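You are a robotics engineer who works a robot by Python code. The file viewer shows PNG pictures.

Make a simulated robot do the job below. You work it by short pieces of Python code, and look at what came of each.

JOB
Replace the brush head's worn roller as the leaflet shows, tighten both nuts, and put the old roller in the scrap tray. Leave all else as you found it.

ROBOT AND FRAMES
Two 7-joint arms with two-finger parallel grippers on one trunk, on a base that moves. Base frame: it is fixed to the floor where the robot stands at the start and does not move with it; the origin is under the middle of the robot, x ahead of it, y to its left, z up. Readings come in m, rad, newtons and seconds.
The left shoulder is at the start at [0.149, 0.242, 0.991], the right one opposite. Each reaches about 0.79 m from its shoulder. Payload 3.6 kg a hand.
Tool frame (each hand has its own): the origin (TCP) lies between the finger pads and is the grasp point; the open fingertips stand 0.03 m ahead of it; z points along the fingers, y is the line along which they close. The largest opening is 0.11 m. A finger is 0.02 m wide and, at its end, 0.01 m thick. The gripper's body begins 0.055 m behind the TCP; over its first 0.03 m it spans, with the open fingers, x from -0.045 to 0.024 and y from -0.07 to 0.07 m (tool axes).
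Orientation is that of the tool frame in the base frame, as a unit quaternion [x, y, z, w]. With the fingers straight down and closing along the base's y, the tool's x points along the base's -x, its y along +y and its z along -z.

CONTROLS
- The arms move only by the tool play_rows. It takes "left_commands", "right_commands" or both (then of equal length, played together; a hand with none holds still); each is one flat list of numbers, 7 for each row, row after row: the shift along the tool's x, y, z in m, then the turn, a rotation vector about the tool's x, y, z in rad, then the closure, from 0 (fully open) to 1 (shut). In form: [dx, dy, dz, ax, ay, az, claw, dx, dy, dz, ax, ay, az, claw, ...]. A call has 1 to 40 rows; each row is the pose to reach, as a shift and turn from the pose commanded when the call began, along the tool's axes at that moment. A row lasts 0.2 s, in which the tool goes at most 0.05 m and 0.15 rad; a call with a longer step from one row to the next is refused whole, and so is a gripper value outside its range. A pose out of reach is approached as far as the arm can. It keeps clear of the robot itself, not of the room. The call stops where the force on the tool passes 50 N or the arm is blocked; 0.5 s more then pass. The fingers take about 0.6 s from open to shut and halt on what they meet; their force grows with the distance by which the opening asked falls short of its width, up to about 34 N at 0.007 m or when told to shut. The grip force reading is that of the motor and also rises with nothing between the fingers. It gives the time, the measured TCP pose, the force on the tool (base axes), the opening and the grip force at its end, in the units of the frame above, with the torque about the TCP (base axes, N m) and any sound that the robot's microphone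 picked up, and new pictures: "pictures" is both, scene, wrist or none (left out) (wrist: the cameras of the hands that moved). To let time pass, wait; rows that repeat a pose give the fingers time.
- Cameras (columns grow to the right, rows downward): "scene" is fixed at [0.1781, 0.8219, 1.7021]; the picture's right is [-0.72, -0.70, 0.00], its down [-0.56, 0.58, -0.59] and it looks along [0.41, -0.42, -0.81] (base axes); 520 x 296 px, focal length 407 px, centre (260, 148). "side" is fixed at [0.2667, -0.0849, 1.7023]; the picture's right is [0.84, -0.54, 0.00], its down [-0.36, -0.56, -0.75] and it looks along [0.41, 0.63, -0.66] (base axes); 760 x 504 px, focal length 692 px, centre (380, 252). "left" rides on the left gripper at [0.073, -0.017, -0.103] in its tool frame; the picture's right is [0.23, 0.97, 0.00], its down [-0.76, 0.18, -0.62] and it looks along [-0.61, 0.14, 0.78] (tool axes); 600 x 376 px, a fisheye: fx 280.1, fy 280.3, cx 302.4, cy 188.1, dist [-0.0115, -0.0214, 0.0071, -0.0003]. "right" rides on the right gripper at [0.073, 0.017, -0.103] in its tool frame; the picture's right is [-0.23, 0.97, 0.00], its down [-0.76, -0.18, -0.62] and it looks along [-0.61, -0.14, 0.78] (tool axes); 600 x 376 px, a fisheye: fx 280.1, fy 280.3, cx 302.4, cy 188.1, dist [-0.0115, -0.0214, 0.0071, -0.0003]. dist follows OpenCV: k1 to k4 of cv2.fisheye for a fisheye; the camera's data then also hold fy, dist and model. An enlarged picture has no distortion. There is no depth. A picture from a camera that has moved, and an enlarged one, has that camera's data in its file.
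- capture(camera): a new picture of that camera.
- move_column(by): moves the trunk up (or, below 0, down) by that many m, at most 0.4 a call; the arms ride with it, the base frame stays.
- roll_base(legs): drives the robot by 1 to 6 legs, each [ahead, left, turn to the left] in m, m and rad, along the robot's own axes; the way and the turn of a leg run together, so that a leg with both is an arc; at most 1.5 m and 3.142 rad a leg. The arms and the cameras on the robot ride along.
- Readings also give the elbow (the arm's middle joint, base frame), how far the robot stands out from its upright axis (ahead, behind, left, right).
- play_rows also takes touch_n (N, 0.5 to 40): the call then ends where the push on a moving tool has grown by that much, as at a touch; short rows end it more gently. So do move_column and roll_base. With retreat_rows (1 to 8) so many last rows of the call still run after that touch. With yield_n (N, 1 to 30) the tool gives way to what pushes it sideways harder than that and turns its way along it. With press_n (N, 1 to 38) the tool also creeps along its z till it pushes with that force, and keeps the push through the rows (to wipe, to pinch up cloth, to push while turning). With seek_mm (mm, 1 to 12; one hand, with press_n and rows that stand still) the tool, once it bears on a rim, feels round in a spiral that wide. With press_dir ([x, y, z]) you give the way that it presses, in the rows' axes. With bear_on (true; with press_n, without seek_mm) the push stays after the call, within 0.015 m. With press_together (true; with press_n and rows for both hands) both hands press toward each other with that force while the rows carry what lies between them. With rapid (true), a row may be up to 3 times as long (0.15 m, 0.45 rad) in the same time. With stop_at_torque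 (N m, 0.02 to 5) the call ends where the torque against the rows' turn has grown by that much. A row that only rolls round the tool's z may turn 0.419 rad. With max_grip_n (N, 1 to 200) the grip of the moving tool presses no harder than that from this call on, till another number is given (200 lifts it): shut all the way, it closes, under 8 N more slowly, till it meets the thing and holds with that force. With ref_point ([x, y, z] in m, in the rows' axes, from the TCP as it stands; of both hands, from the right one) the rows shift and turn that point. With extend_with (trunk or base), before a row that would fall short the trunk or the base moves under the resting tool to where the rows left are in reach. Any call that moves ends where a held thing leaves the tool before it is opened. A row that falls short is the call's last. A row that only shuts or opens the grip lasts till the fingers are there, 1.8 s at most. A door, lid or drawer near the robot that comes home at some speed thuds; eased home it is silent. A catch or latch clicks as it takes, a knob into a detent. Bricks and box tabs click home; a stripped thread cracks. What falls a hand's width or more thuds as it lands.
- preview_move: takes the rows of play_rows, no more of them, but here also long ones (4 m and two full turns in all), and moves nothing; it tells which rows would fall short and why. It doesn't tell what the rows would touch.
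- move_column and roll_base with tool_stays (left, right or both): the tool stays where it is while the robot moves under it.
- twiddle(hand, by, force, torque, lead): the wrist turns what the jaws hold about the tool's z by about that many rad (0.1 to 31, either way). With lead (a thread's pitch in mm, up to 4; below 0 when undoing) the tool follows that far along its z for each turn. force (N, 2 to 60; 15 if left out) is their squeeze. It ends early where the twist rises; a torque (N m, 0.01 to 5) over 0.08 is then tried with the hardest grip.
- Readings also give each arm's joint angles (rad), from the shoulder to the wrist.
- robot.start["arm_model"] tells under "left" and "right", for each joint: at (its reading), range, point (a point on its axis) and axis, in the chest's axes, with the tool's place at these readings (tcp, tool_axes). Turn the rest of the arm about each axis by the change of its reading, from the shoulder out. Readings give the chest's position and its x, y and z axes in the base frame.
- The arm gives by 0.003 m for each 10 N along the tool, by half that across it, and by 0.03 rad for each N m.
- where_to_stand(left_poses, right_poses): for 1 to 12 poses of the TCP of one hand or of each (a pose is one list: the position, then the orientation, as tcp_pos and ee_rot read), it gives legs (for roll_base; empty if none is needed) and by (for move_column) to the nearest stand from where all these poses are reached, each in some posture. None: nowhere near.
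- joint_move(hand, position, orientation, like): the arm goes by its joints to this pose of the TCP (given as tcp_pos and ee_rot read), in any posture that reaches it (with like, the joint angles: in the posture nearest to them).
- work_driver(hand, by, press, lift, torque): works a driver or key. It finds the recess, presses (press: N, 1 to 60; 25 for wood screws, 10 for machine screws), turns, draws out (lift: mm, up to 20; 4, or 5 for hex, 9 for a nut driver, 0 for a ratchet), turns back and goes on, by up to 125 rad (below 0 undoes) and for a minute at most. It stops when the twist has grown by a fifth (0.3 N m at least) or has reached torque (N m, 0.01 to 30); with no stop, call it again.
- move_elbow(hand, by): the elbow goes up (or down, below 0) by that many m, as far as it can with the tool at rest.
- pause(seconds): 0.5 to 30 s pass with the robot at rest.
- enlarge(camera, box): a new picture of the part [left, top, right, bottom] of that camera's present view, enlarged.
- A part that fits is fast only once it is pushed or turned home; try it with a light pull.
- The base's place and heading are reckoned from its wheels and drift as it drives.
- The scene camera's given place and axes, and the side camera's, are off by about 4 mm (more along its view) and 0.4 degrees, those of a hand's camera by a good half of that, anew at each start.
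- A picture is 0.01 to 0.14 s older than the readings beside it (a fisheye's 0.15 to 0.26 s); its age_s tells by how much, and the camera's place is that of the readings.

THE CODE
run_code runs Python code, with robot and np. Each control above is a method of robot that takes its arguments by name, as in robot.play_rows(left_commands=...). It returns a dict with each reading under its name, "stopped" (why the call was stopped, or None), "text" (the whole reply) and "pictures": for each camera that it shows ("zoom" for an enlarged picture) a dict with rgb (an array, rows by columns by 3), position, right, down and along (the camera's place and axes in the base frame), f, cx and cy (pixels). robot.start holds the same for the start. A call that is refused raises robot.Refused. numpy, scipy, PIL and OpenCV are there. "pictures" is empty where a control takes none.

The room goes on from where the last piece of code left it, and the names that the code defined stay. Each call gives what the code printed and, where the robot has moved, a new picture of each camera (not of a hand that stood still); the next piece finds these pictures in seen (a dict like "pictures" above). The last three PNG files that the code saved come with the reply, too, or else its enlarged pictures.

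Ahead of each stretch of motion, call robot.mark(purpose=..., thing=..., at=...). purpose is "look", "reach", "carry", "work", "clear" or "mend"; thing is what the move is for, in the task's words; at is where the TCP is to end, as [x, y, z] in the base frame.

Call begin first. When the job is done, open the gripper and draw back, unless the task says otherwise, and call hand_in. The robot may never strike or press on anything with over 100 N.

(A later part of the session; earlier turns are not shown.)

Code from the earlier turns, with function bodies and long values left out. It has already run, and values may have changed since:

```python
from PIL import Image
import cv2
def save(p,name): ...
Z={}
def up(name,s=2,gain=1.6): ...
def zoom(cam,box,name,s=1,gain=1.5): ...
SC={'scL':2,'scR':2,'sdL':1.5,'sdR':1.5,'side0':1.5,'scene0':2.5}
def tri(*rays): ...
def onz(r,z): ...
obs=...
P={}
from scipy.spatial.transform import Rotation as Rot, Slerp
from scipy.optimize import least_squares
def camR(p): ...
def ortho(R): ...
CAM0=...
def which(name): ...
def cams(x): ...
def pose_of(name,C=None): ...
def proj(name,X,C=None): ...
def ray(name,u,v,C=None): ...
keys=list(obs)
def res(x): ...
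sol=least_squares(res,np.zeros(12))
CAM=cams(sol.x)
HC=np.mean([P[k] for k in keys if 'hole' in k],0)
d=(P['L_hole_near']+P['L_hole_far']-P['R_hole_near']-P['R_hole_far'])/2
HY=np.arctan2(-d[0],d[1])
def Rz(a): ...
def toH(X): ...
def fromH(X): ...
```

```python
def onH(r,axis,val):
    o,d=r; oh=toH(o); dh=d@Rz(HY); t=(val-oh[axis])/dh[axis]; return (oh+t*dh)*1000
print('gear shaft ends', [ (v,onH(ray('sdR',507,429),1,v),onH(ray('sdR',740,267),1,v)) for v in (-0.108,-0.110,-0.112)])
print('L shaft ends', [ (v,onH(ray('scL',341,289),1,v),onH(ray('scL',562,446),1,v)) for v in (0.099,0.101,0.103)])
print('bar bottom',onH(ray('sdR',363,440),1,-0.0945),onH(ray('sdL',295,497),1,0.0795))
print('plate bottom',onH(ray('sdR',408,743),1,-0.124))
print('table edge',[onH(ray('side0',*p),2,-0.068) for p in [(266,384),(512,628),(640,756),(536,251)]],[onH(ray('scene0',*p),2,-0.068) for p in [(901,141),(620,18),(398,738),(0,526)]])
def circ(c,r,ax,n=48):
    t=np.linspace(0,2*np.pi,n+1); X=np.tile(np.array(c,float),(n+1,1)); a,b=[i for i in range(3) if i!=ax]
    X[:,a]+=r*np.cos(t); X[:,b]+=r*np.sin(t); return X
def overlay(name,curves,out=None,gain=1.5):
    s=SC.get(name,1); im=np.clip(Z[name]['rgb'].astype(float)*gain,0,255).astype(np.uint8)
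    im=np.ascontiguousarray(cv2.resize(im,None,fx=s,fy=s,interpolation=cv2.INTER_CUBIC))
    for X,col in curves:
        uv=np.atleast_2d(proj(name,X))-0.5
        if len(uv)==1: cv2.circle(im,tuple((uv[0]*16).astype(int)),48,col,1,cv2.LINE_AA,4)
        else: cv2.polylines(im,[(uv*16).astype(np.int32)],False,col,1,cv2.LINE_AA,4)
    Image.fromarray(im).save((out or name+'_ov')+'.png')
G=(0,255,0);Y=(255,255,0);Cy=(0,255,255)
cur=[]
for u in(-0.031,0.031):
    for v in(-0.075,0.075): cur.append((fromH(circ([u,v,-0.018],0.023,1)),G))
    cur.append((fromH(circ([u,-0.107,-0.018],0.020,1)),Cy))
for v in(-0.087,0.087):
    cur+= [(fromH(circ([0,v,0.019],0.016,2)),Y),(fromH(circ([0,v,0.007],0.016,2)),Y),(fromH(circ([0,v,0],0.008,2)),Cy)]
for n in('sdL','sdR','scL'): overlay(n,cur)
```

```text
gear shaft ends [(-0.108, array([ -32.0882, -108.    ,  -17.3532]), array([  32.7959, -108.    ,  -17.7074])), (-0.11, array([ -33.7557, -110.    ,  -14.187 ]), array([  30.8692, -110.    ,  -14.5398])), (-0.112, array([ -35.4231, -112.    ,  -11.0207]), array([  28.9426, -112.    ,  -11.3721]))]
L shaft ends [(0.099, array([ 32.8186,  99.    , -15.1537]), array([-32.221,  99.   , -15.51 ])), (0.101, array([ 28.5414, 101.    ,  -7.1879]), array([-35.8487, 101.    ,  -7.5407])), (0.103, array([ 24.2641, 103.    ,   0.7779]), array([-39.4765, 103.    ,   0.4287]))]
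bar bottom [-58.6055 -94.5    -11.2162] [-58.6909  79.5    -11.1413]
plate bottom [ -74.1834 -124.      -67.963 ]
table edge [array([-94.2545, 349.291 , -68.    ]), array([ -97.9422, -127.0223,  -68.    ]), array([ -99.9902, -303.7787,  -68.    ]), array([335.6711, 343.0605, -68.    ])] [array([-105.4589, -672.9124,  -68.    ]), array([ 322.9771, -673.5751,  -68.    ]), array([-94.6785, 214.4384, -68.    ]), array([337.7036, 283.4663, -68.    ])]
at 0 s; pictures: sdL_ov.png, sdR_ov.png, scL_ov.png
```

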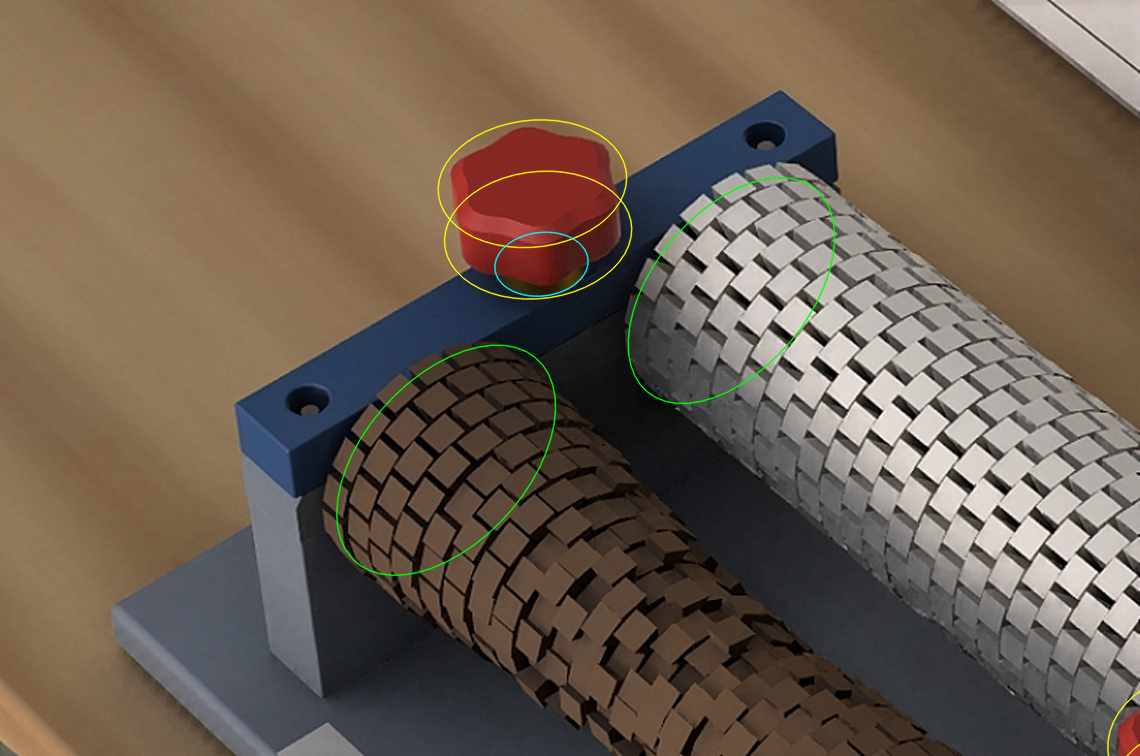

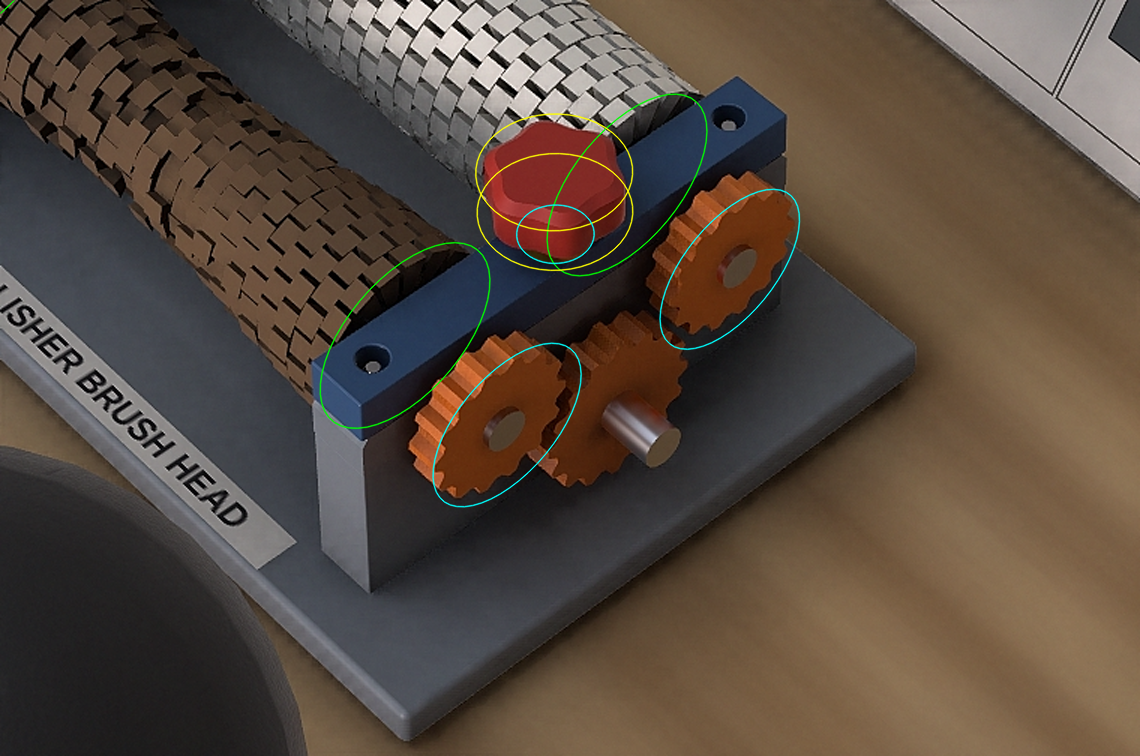

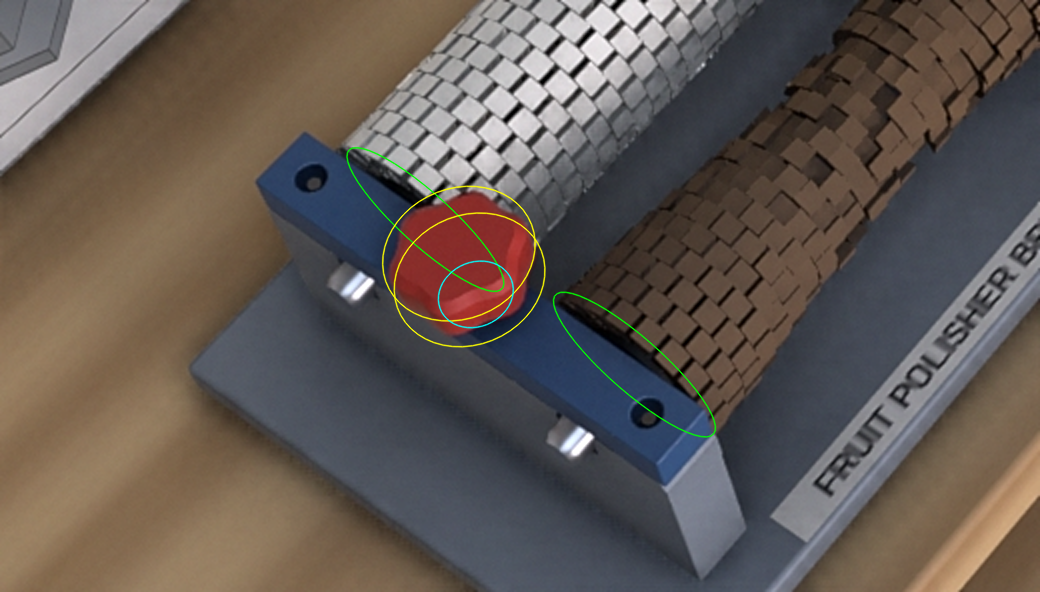

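```python
zoom('scene',[185,10,335,130],'tray_scene',2.5); SC['tray_scene']=2.5
SC['new_scene']=2.5
def roller_curves(c,yaw,col=G):
    R=Rz(yaw); L=[]
    for v,r in((0.099,0.005),(0.075,0.0225),(-0.075,0.0225),(-0.0985,0.019),(-0.106,0.019)):
        L.append((circ([0,v,0],r,1)@R.T+c,col))
    return L
s0=P['newshaft']; g=onz(ray('new_scene',351*2.5,86*2.5),s0[2]); d=s0-g; NY=np.arctan2(-d[0],d[1]); print(g,np.linalg.norm(d),np.degrees(NY))
NC=s0-Rz(NY)@np.array([0,0.099,0]); print(NC,toH(NC))
overlay('new_scene',roller_curves(NC,NY)); overlay('new_side',roller_curves(NC,NY))
for u in(0.08,0.12,0.16): print('shelf',onH(ray('side0',1140,195),0,u),onH(ray('side0',680,10),0,u))
R0=np.diag([-1.,1,-1])
def Rdown(yaw): return Rz(yaw)@R0
def pose(p,yaw): return list(map(float,p))+list(map(float,Rot.from_matrix(Rdown(yaw)).as_quat()))
lp=[pose(fromH(x),HY) for x in([0,.087,.04],[0,.087,.12],[0,.2,-.03],[0,.25,.1])]
rp=[pose(fromH(x),HY) for x in([0,-.087,.04],[0,-.087,.12],[0,-.18,-.03])]+[pose(fromH([-.0325,0,.005]),HY+np.pi/2),pose(fromH([-.0325,0,.12]),HY+np.pi/2),pose(NC+[0,0,.02],NY+np.pi/2),pose([.865,.175,.91],NY+np.pi/2),pose([.865,.175,1.02],NY+np.pi/2)]
print(robot.where_to_stand(left_poses=lp,right_poses=rp)['text'])
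```

```text
tray_scene (296, 520, 3) 1003.0 260.0 340.4
[0.7047 0.0833 0.892 ] 0.19773165333303327 -3.602799666792822
[0.7109 0.1818 0.892 ] [ 0.0301 -0.4166 -0.0314]
shelf [  80.     -458.7376  489.4123] [  80.     -132.1868  490.68  ]
shelf [ 120.     -447.4172  467.8271] [120.     -96.1939 469.1905]
shelf [ 160.     -436.0967  446.2419] [160.     -60.2009 447.7011]
legs: [[0.225, 0.375, 0.0], [0.0, 0.0, 0.262]]
by: 0.0
at 0 s; pictures: scene, side, tray_scene.png, new_scene_ov.png, new_side_ov.png
```

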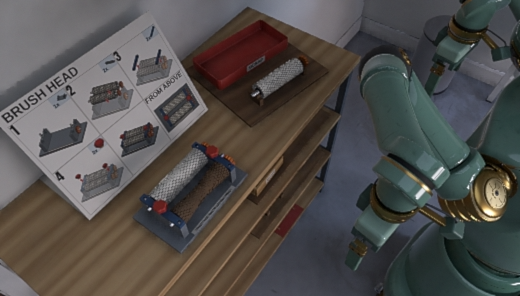

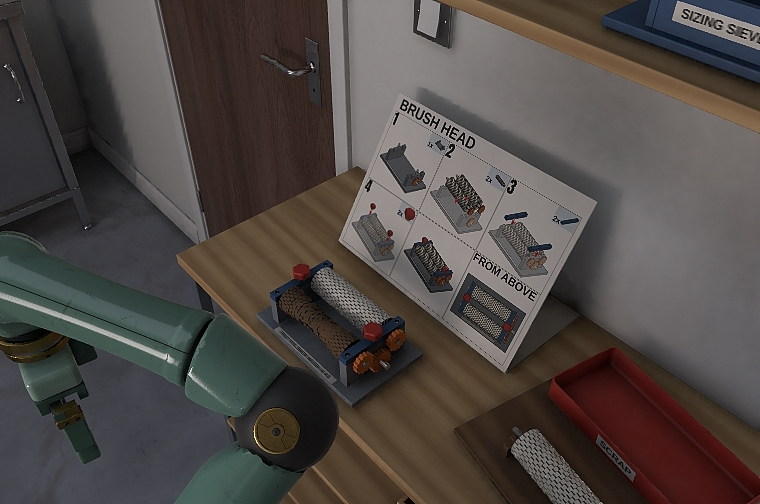

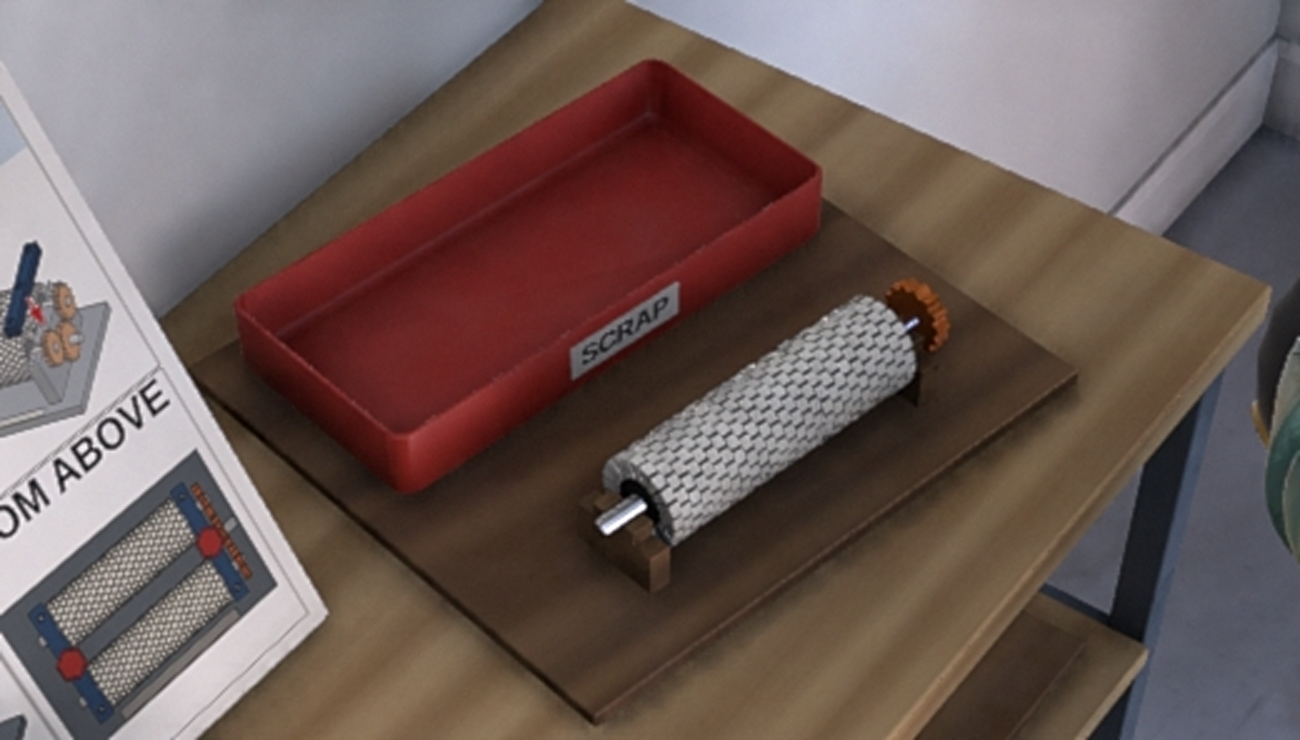

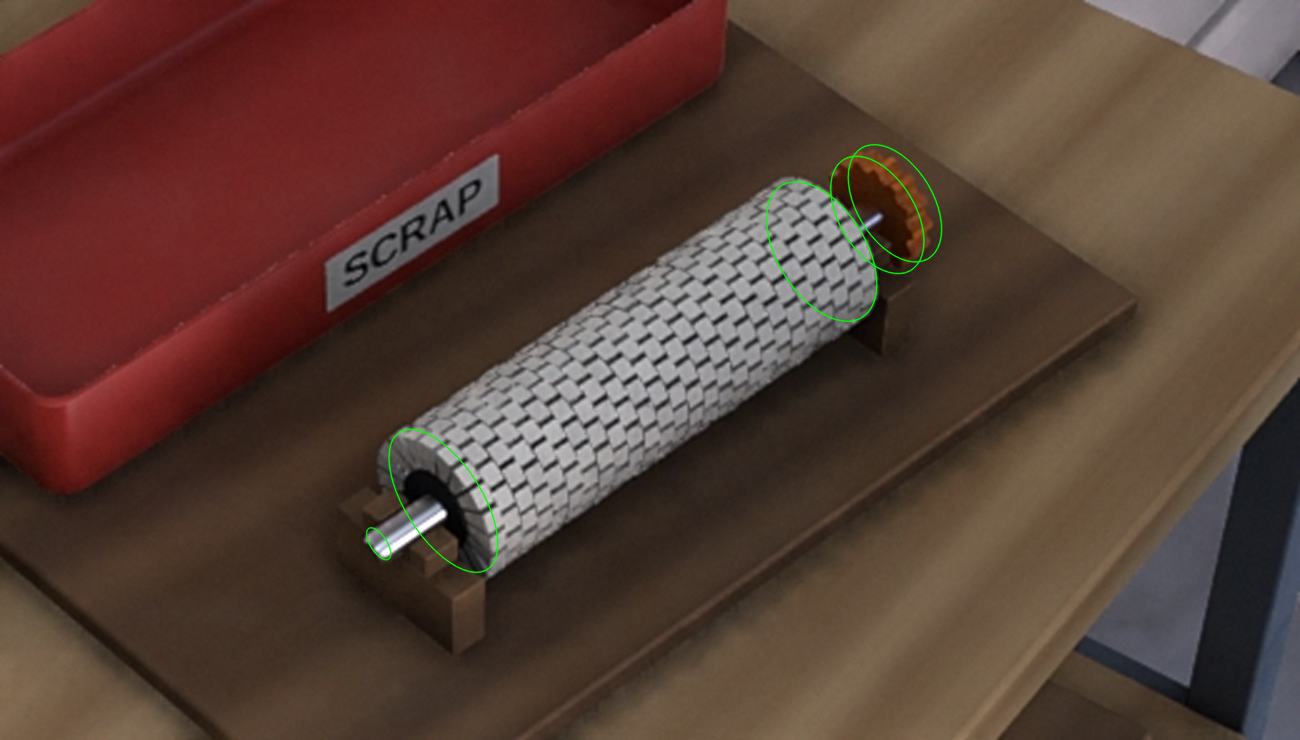

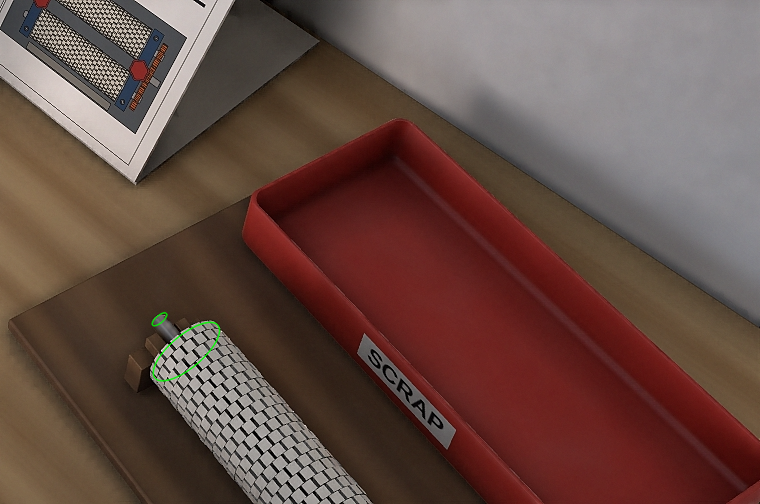

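```python
AM=robot.start['arm_model']
def fk(h,q):
    m=AM[h]; R=np.eye(3); t=np.zeros(3); pts=[]
    for i in range(7):
        p=np.array(m['point'][i]); a=np.array(m['axis'][i]); a=a/np.linalg.norm(a)
        pts.append(R@p+t)
        Ri=Rot.from_rotvec(a*(q[i]-m['at'][i])).as_matrix()
        t=R@(p-Ri@p)+t; R=R@Ri
    return R@np.array(m['tcp'])+t, R@np.array(m['tool_axes']).T, np.array(pts)
S=robot.start
cp=np.array(S['chest position']); cR=np.array(S['chest axes']).T
for h in('left','right'):
    p,R,pts=fk(h,S[h+'_joint angles']); print(h,cp+cR@p,(cR@R).round(2).tolist(),cp+cR@pts[3])
def ik(h,p,R,cp,cR,q0,w=0.003):
    rg=np.array(AM[h]['range']); mid=rg.mean(1); hw=(rg[:,1]-rg[:,0])/2
    pl=cR.T@(p-cp); Rl=cR.T@R
    def f(q):
        a,B,_=fk(h,q); return np.r_[(a-pl),0.3*Rot.from_matrix(B@Rl.T).as_rotvec(),w*((q-mid)/hw)**3]
    s=least_squares(f,np.clip(q0,rg[:,0]+.03,rg[:,1]-.03),bounds=(rg[:,0]+.02,rg[:,1]-.02),max_nfev=60)
    return s.x,np.linalg.norm(s.fun[:6]),cp+cR@fk(h,s.x)[2][3]
zt=0.898
TC=[onz(ray('tray_scene',*p),zt) for p in[(403,437),(235,302),(652,58),(824,174)]]; print(np.array(TC),np.mean(TC,0))
print('base rim',[onz(ray('scene0',*p),z) for p,z in[((965,720),0.1),((965,720),0.2),((1020,605),0.2),((1020,605),0.3),((940,720),0.1)]])
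for (bu,bv,hd) in [(-0.46,-0.15,HY),(-0.48,-0.15,HY)]:
    b=fromH([bu,bv,0]); b[2]=0; print('stand',b)
    c2=b+Rz(hd)@cp; R2=Rz(hd)@cR
    for h,L in(('left',lp),('right',rp)):
        q=np.array(S[h+'_joint angles'])
        for x in L:
            q,e,el=ik(h,np.array(x[:3]),Rot.from_quat(x[3:]).as_matrix(),c2,R2,q); print(h,q.round(2),round(e,4),el.round(2))
zoom('side',[20,360,130,480],'lf_side',1.5); zoom('scene',[325,205,405,280],'lf_scene',2.5); zoom('left',[100,90,260,240],'lf_w',1.5,1.2)
```

```text
left [0.2316 0.4894 1.0751] [[-1.0, 0.0, 0.0], [0.0, 1.0, -0.0], [-0.0, -0.0, -1.0]] [0.3961 0.2666 1.1809]
right [0.3413 0.0635 1.0731] [[-1.0, 0.0, -0.0], [0.0, 1.0, -0.0], [0.0, -0.0, -1.0]] [ 0.3853 -0.214   1.1936]
[[0.8154 0.3095 0.898 ]
 [0.9372 0.3045 0.898 ]
 [0.9248 0.0346 0.898 ]
 [0.8009 0.0407 0.898 ]] [0.8696 0.1723 0.898 ]
base rim [array([0.1496, 0.1197, 0.1   ]), array([0.1513, 0.1634, 0.2   ]), array([ 0.1898, -0.0478,  0.2   ]), array([0.1889, 0.0099, 0.3   ]), array([0.1778, 0.147 , 0.1   ])]
stand [0.1846 0.3671 0.    ]
left [ 2.14 -0.38  1.25  1.79 -0.02  2.84  0.36] 0.161 [0.6  0.59 1.06]
left [ 2.95 -0.38  2.36  1.47 -0.06  2.07  1.78] 0.107 [0.48 0.56 1.23]
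left [ 2.95 -0.38  2.41  2.12  0.49  1.14  1.75] 0.0032 [0.48 0.56 1.23]
left [ 2.95 -0.38  2.04  1.81  0.16  1.7   1.5 ] 0.0016 [0.48 0.57 1.24]
right [ 2.41  0.04 -1.56  1.57 -1.74  1.95 -2.23] 0.0 [0.64 0.21 1.13]
right [ 2.56  0.   -1.51  1.39 -1.71  2.14 -2.43] 0.0 [0.62 0.22 1.17]
right [ 2.29  0.34 -1.63  1.94 -1.81  1.82 -2.13] 0.0 [0.66 0.12 1.09]
right [ 2.58 -0.15 -1.72  1.84 -1.57  1.3  -2.98] 0.1049 [0.6  0.27 1.17]
right [ 2.63 -0.07 -1.49  1.81 -1.57  1.51 -2.98] 0.1476 [0.6  0.24 1.19]
right [ 2.95  0.57 -2.55  2.48 -1.83  1.   -2.98] 0.1496 [0.56 0.03 1.21]
right [ 2.76  0.57 -2.55  2.13 -2.    0.94 -2.98] 0.2105 [0.6  0.03 1.17]
right [ 2.95  0.55 -2.55  2.14 -1.88  0.94 -2.98] 0.2545 [0.56 0.03 1.21]
stand [0.1648 0.3639 0.    ]
left [ 2.25 -0.38  1.42  1.5  -0.01  2.84  0.67] 0.1551 [0.57 0.58 1.08]
left [ 2.95 -0.38  2.4   1.43 -0.06  2.04  1.85] 0.0927 [0.46 0.56 1.23]
left [ 2.92 -0.38  2.41  2.05  0.49  1.17  1.79] 0.0001 [0.47 0.56 1.22]
left [ 2.88 -0.38  2.01  1.75  0.19  1.75  1.49] 0.0001 [0.47 0.57 1.22]
right [ 2.41  0.03 -1.58  1.5  -1.74  1.96 -2.3 ] 0.0 [0.62 0.21 1.13]
right [ 2.56 -0.01 -1.55  1.31 -1.72  2.15 -2.51] 0.0001 [0.6  0.22 1.17]
right [ 2.29  0.33 -1.65  1.87 -1.82  1.82 -2.2 ] 0.0 [0.65 0.12 1.09]
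right [ 2.59 -0.15 -1.76  1.83 -1.57  1.26 -2.98] 0.1143 [0.58 0.26 1.17]
right [ 2.64 -0.06 -1.54  1.8  -1.57  1.46 -2.98] 0.157 [0.58 0.23 1.19]
right [ 2.95  0.55 -2.55  2.45 -1.83  0.99 -2.98] 0.1559 [0.54 0.03 1.21]
right [ 2.73  0.56 -2.55  2.07 -2.01  0.91 -2.98] 0.2166 [0.58 0.03 1.17]
right [ 2.94  0.54 -2.55  2.11 -1.88  0.92 -2.98] 0.2595 [0.54 0.03 1.21]
lf_side (504, 760, 3) 2907.9 1596.0 -453.6
lf_scene (296, 520, 3) 1604.8 -154.4 -225.0
lf_w (600, 600, 3) 747.9 714.4 385.5
at 0 s; pictures: lf_side.png, lf_scene.png, lf_w.png
```

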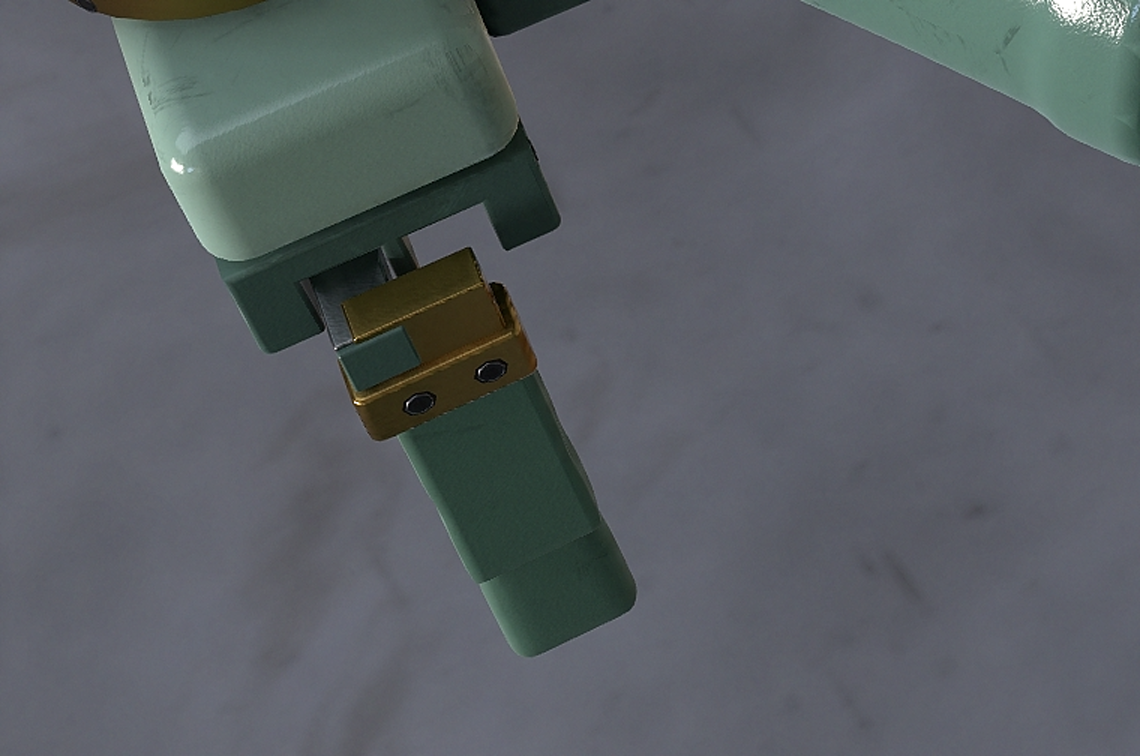

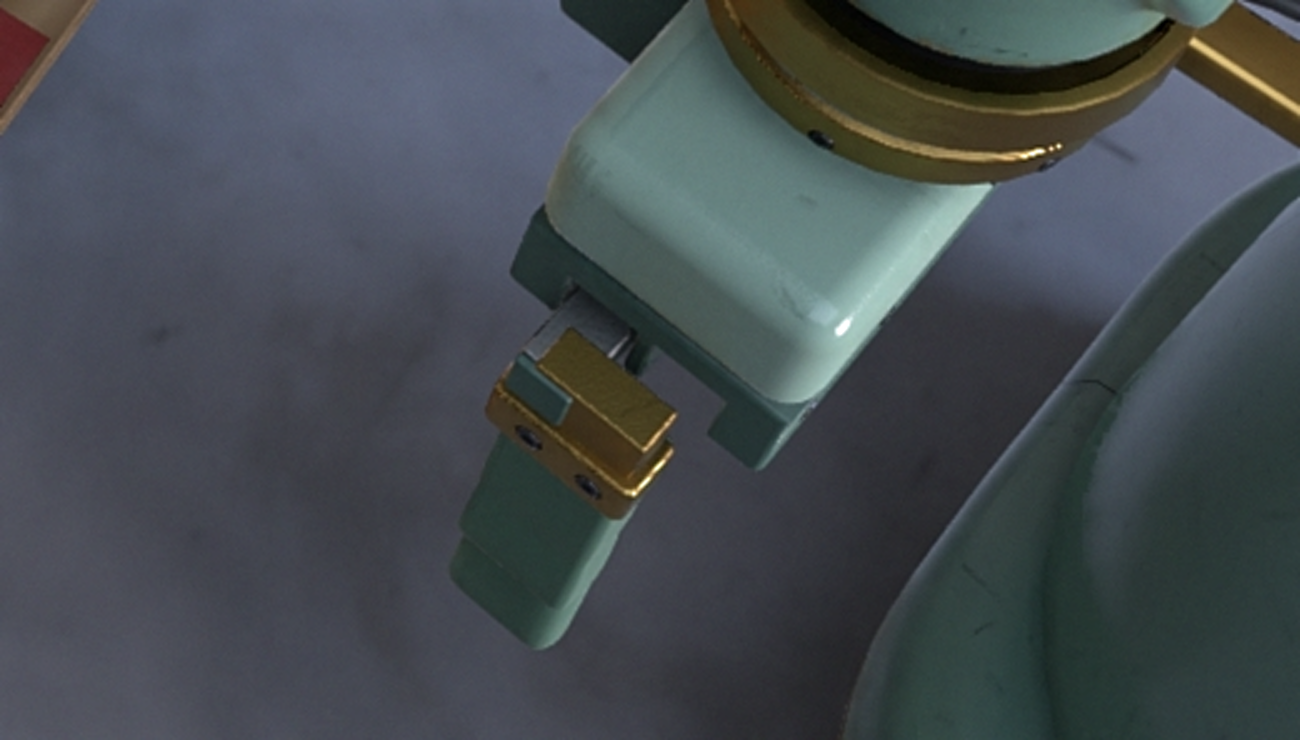

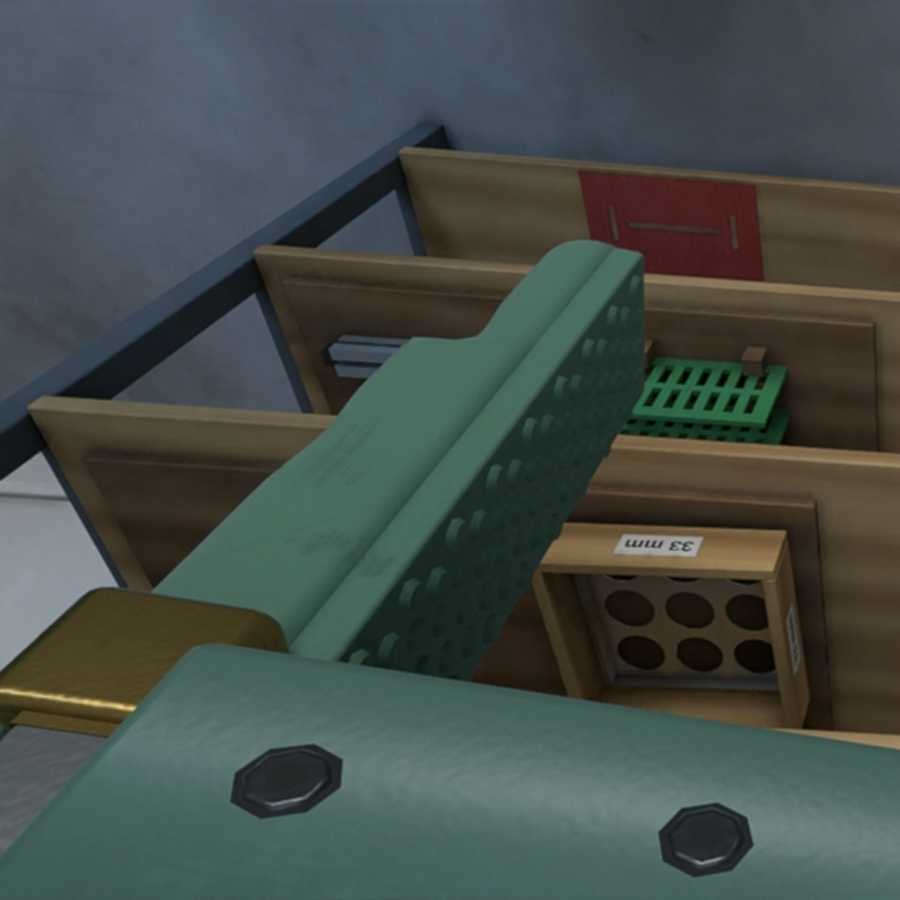

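```python
b=fromH([-0.48,-0.13,0]); th=HY-0.002
V=np.array([[np.sin(th)/th,-(1-np.cos(th))/th],[(1-np.cos(th))/th,np.sin(th)/th]])
leg=np.linalg.solve(V,b[:2]); print(b,leg)
e=np.r_[b[:2],0]+Rz(th)@np.array(S['right_tcp_pos'])
robot.mark(purpose='reach',thing='brush head',at=[float(x) for x in e])
r=robot.roll_base(legs=[[float(leg[0]),float(leg[1]),float(th)]]); print(r['text']); ST=r
```

```text
[0.1617 0.3837 0.9234] [0.1916 0.3702]
t: 3.5
left_tcp_pos: [0.3137, 0.9162, 1.0757]
left_ee_rot: [-0.08, 0.997, 0.0, 0.0]
left_contact_force: [0.0, 0.6, -0.4]
left_torque: [-0.03, 0.0, -0.02]
left_opening: 0.1099
left_gripper_force: 0.1
left_joint angles: [2.545, 0.005, 0.941, 1.976, -0.054, 2.25, 0.054]
left_elbow: [0.5095, 0.7236, 1.1814]
right_tcp_pos: [0.4913, 0.5146, 1.0734]
right_ee_rot: [-0.08, 0.997, 0.001, -0.001]
right_contact_force: [-0.2, 0.1, 0.1]
right_torque: [-0.03, -0.01, 0.0]
right_opening: 0.1098
right_gripper_force: 0.1
right_joint angles: [2.627, 0.0, -1.286, 1.635, -1.614, 2.175, -2.098]
right_elbow: [0.5776, 0.2483, 1.1945]
trunk travel left (down, up): [-0.111, 0.652]
robot x, y, heading: [0.1625, 0.3956, 0.157]
stands out: [0.476, 0.321, 0.56, 0.301]
chest position: [0.2926, 0.416, 0.9971]
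chest axes: [[0.9193, 0.1496, -0.364], [-0.1606, 0.987, 0.0], [0.3593, 0.0584, 0.9314]]
at 3 s; pictures: scene, right, left, side
```

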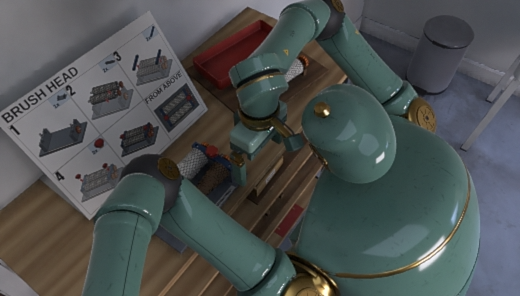

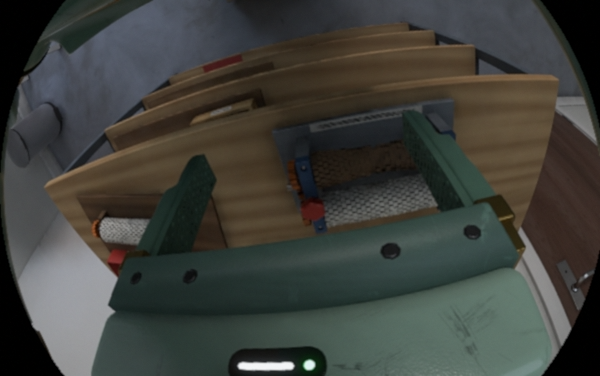

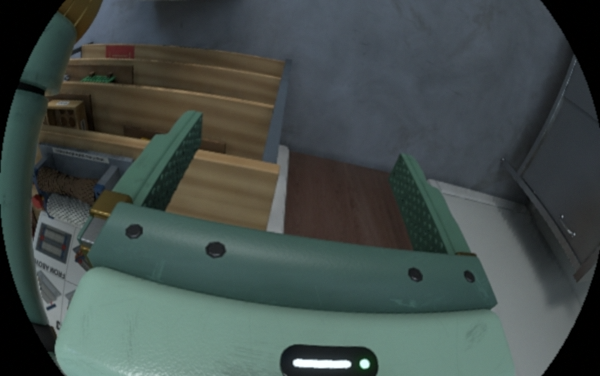

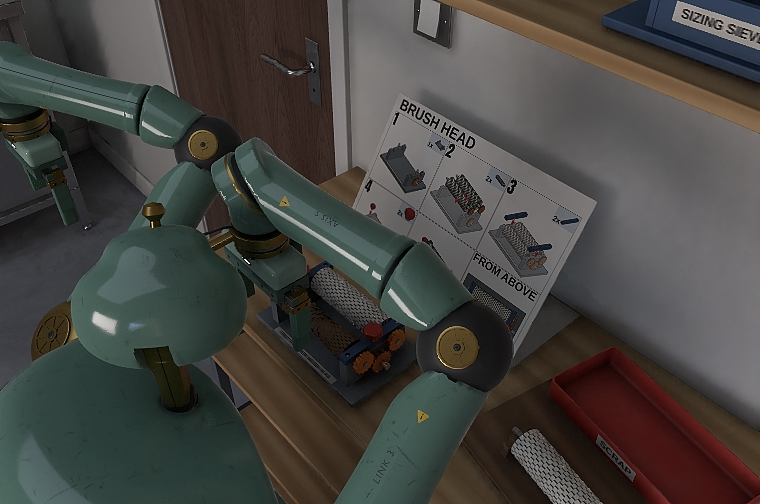

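```python
HP={}
def zoom(cam,box,name,s=1.5,gain=1.5):
    r=robot.enlarge(camera=cam,box=[int(round(x)) for x in box]); p=r['pictures']['zoom']; Z[name]=p; SC[name]=s; up(name,s,gain)
    HP[name]=(cam,{h:(np.array(ST[h+'_tcp_pos']),np.array(ST[h+'_ee_rot']),ST[h+'_opening']) for h in('left','right')})
    print(name,p['rgb'].shape,p['f'],p['cx'],p['cy']); return p
print(repr(ST['right_ee_rot']),repr(ST['right_tcp_pos']))
print({k:v for k,v in seen['right'].items() if k!='rgb'})
p=zoom('right',[260,115,380,235],'r1a',1.7,2.0); print({k:v for k,v in p.items() if k!='rgb'})
zoom('right',[385,85,465,165],'r1b',1.5,2.0)
zoom('right',[165,135,235,205],'r1c',1.2,2.0)
```

```text
[-0.08, 0.997, 0.001, -0.001] [0.4913, 0.5146, 1.0734]
{'position': array([0.4147, 0.5204, 1.1762]), 'right': array([ 0.0664,  0.9978, -0.001 ]), 'down': array([ 0.783 , -0.0515,  0.6199]), 'along': array([ 0.6185, -0.0419, -0.7846]), 'f': 280.1, 'cx': 302.4, 'cy': 188.1, 'fy': 280.3, 'dist': array([-0.0115, -0.0214,  0.0071, -0.0003]), 'model': 'fisheye', 'age_s': 0.229}
r1a (600, 600, 3) 1337.7 209.2 367.4
{'position': array([0.4147, 0.5204, 1.1762]), 'right': array([ 0.0664,  0.9978, -0.001 ]), 'down': array([ 0.783 , -0.0515,  0.6199]), 'along': array([ 0.6185, -0.0419, -0.7846]), 'f': 1337.7, 'cx': 209.2, 'cy': 367.4, 'age_s': 0.229}
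r1b (600, 600, 3) 1508.4 -460.1 699.8
r1c (600, 600, 3) 2011.9 1094.8 444.7
at 3 s; pictures: r1a.png, r1b.png, r1c.png
```

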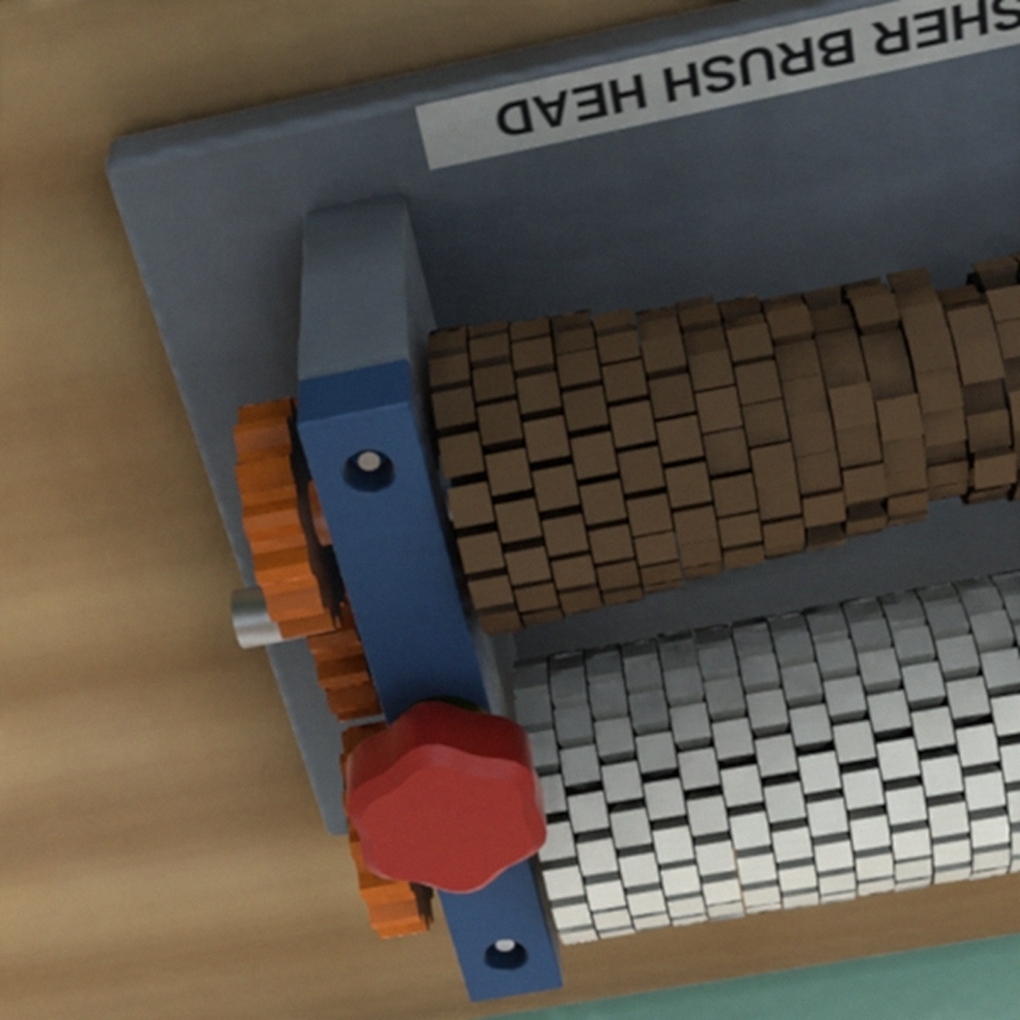

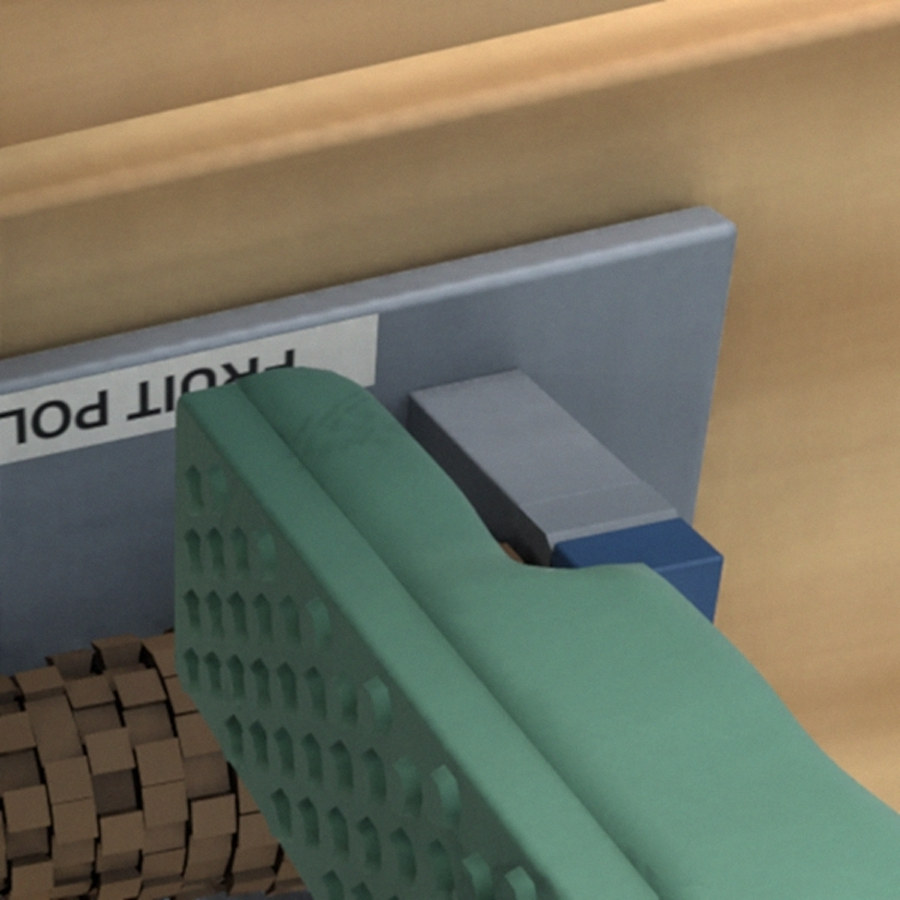

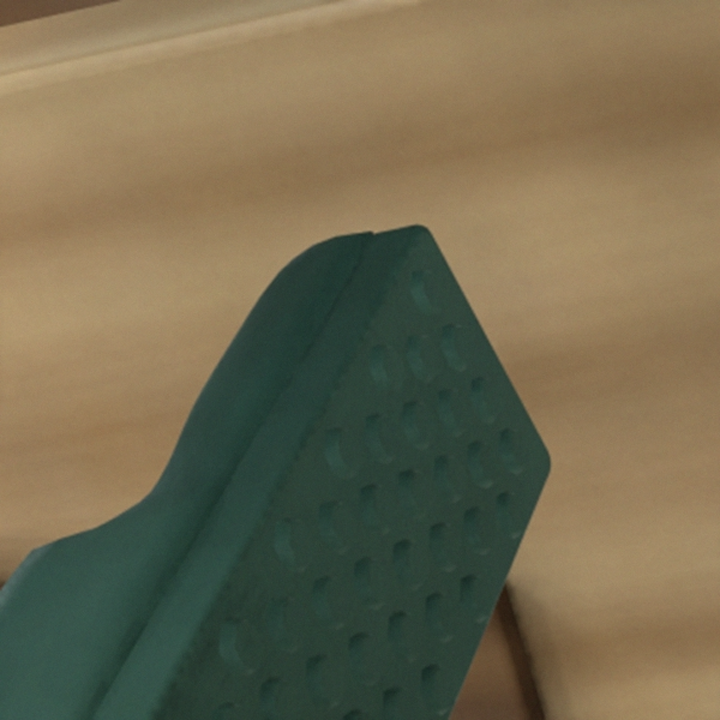

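```python
zoom('side',[255,270,345,355],'rf_side',1.5,2.0); zoom('scene',[215,135,275,195],'rf_scene',2.2,1.6)
zoom('left',[370,135,440,205],'l1c',1.2,1.8)
```

```text
rf_side (504, 760, 3) 4105.3 854.4 -106.7
rf_scene (296, 520, 3) 2006.0 334.0 64.1
l1c (600, 600, 3) 2008.7 -495.4 444.5
at 3 s; pictures: rf_side.png, rf_scene.png, l1c.png
```

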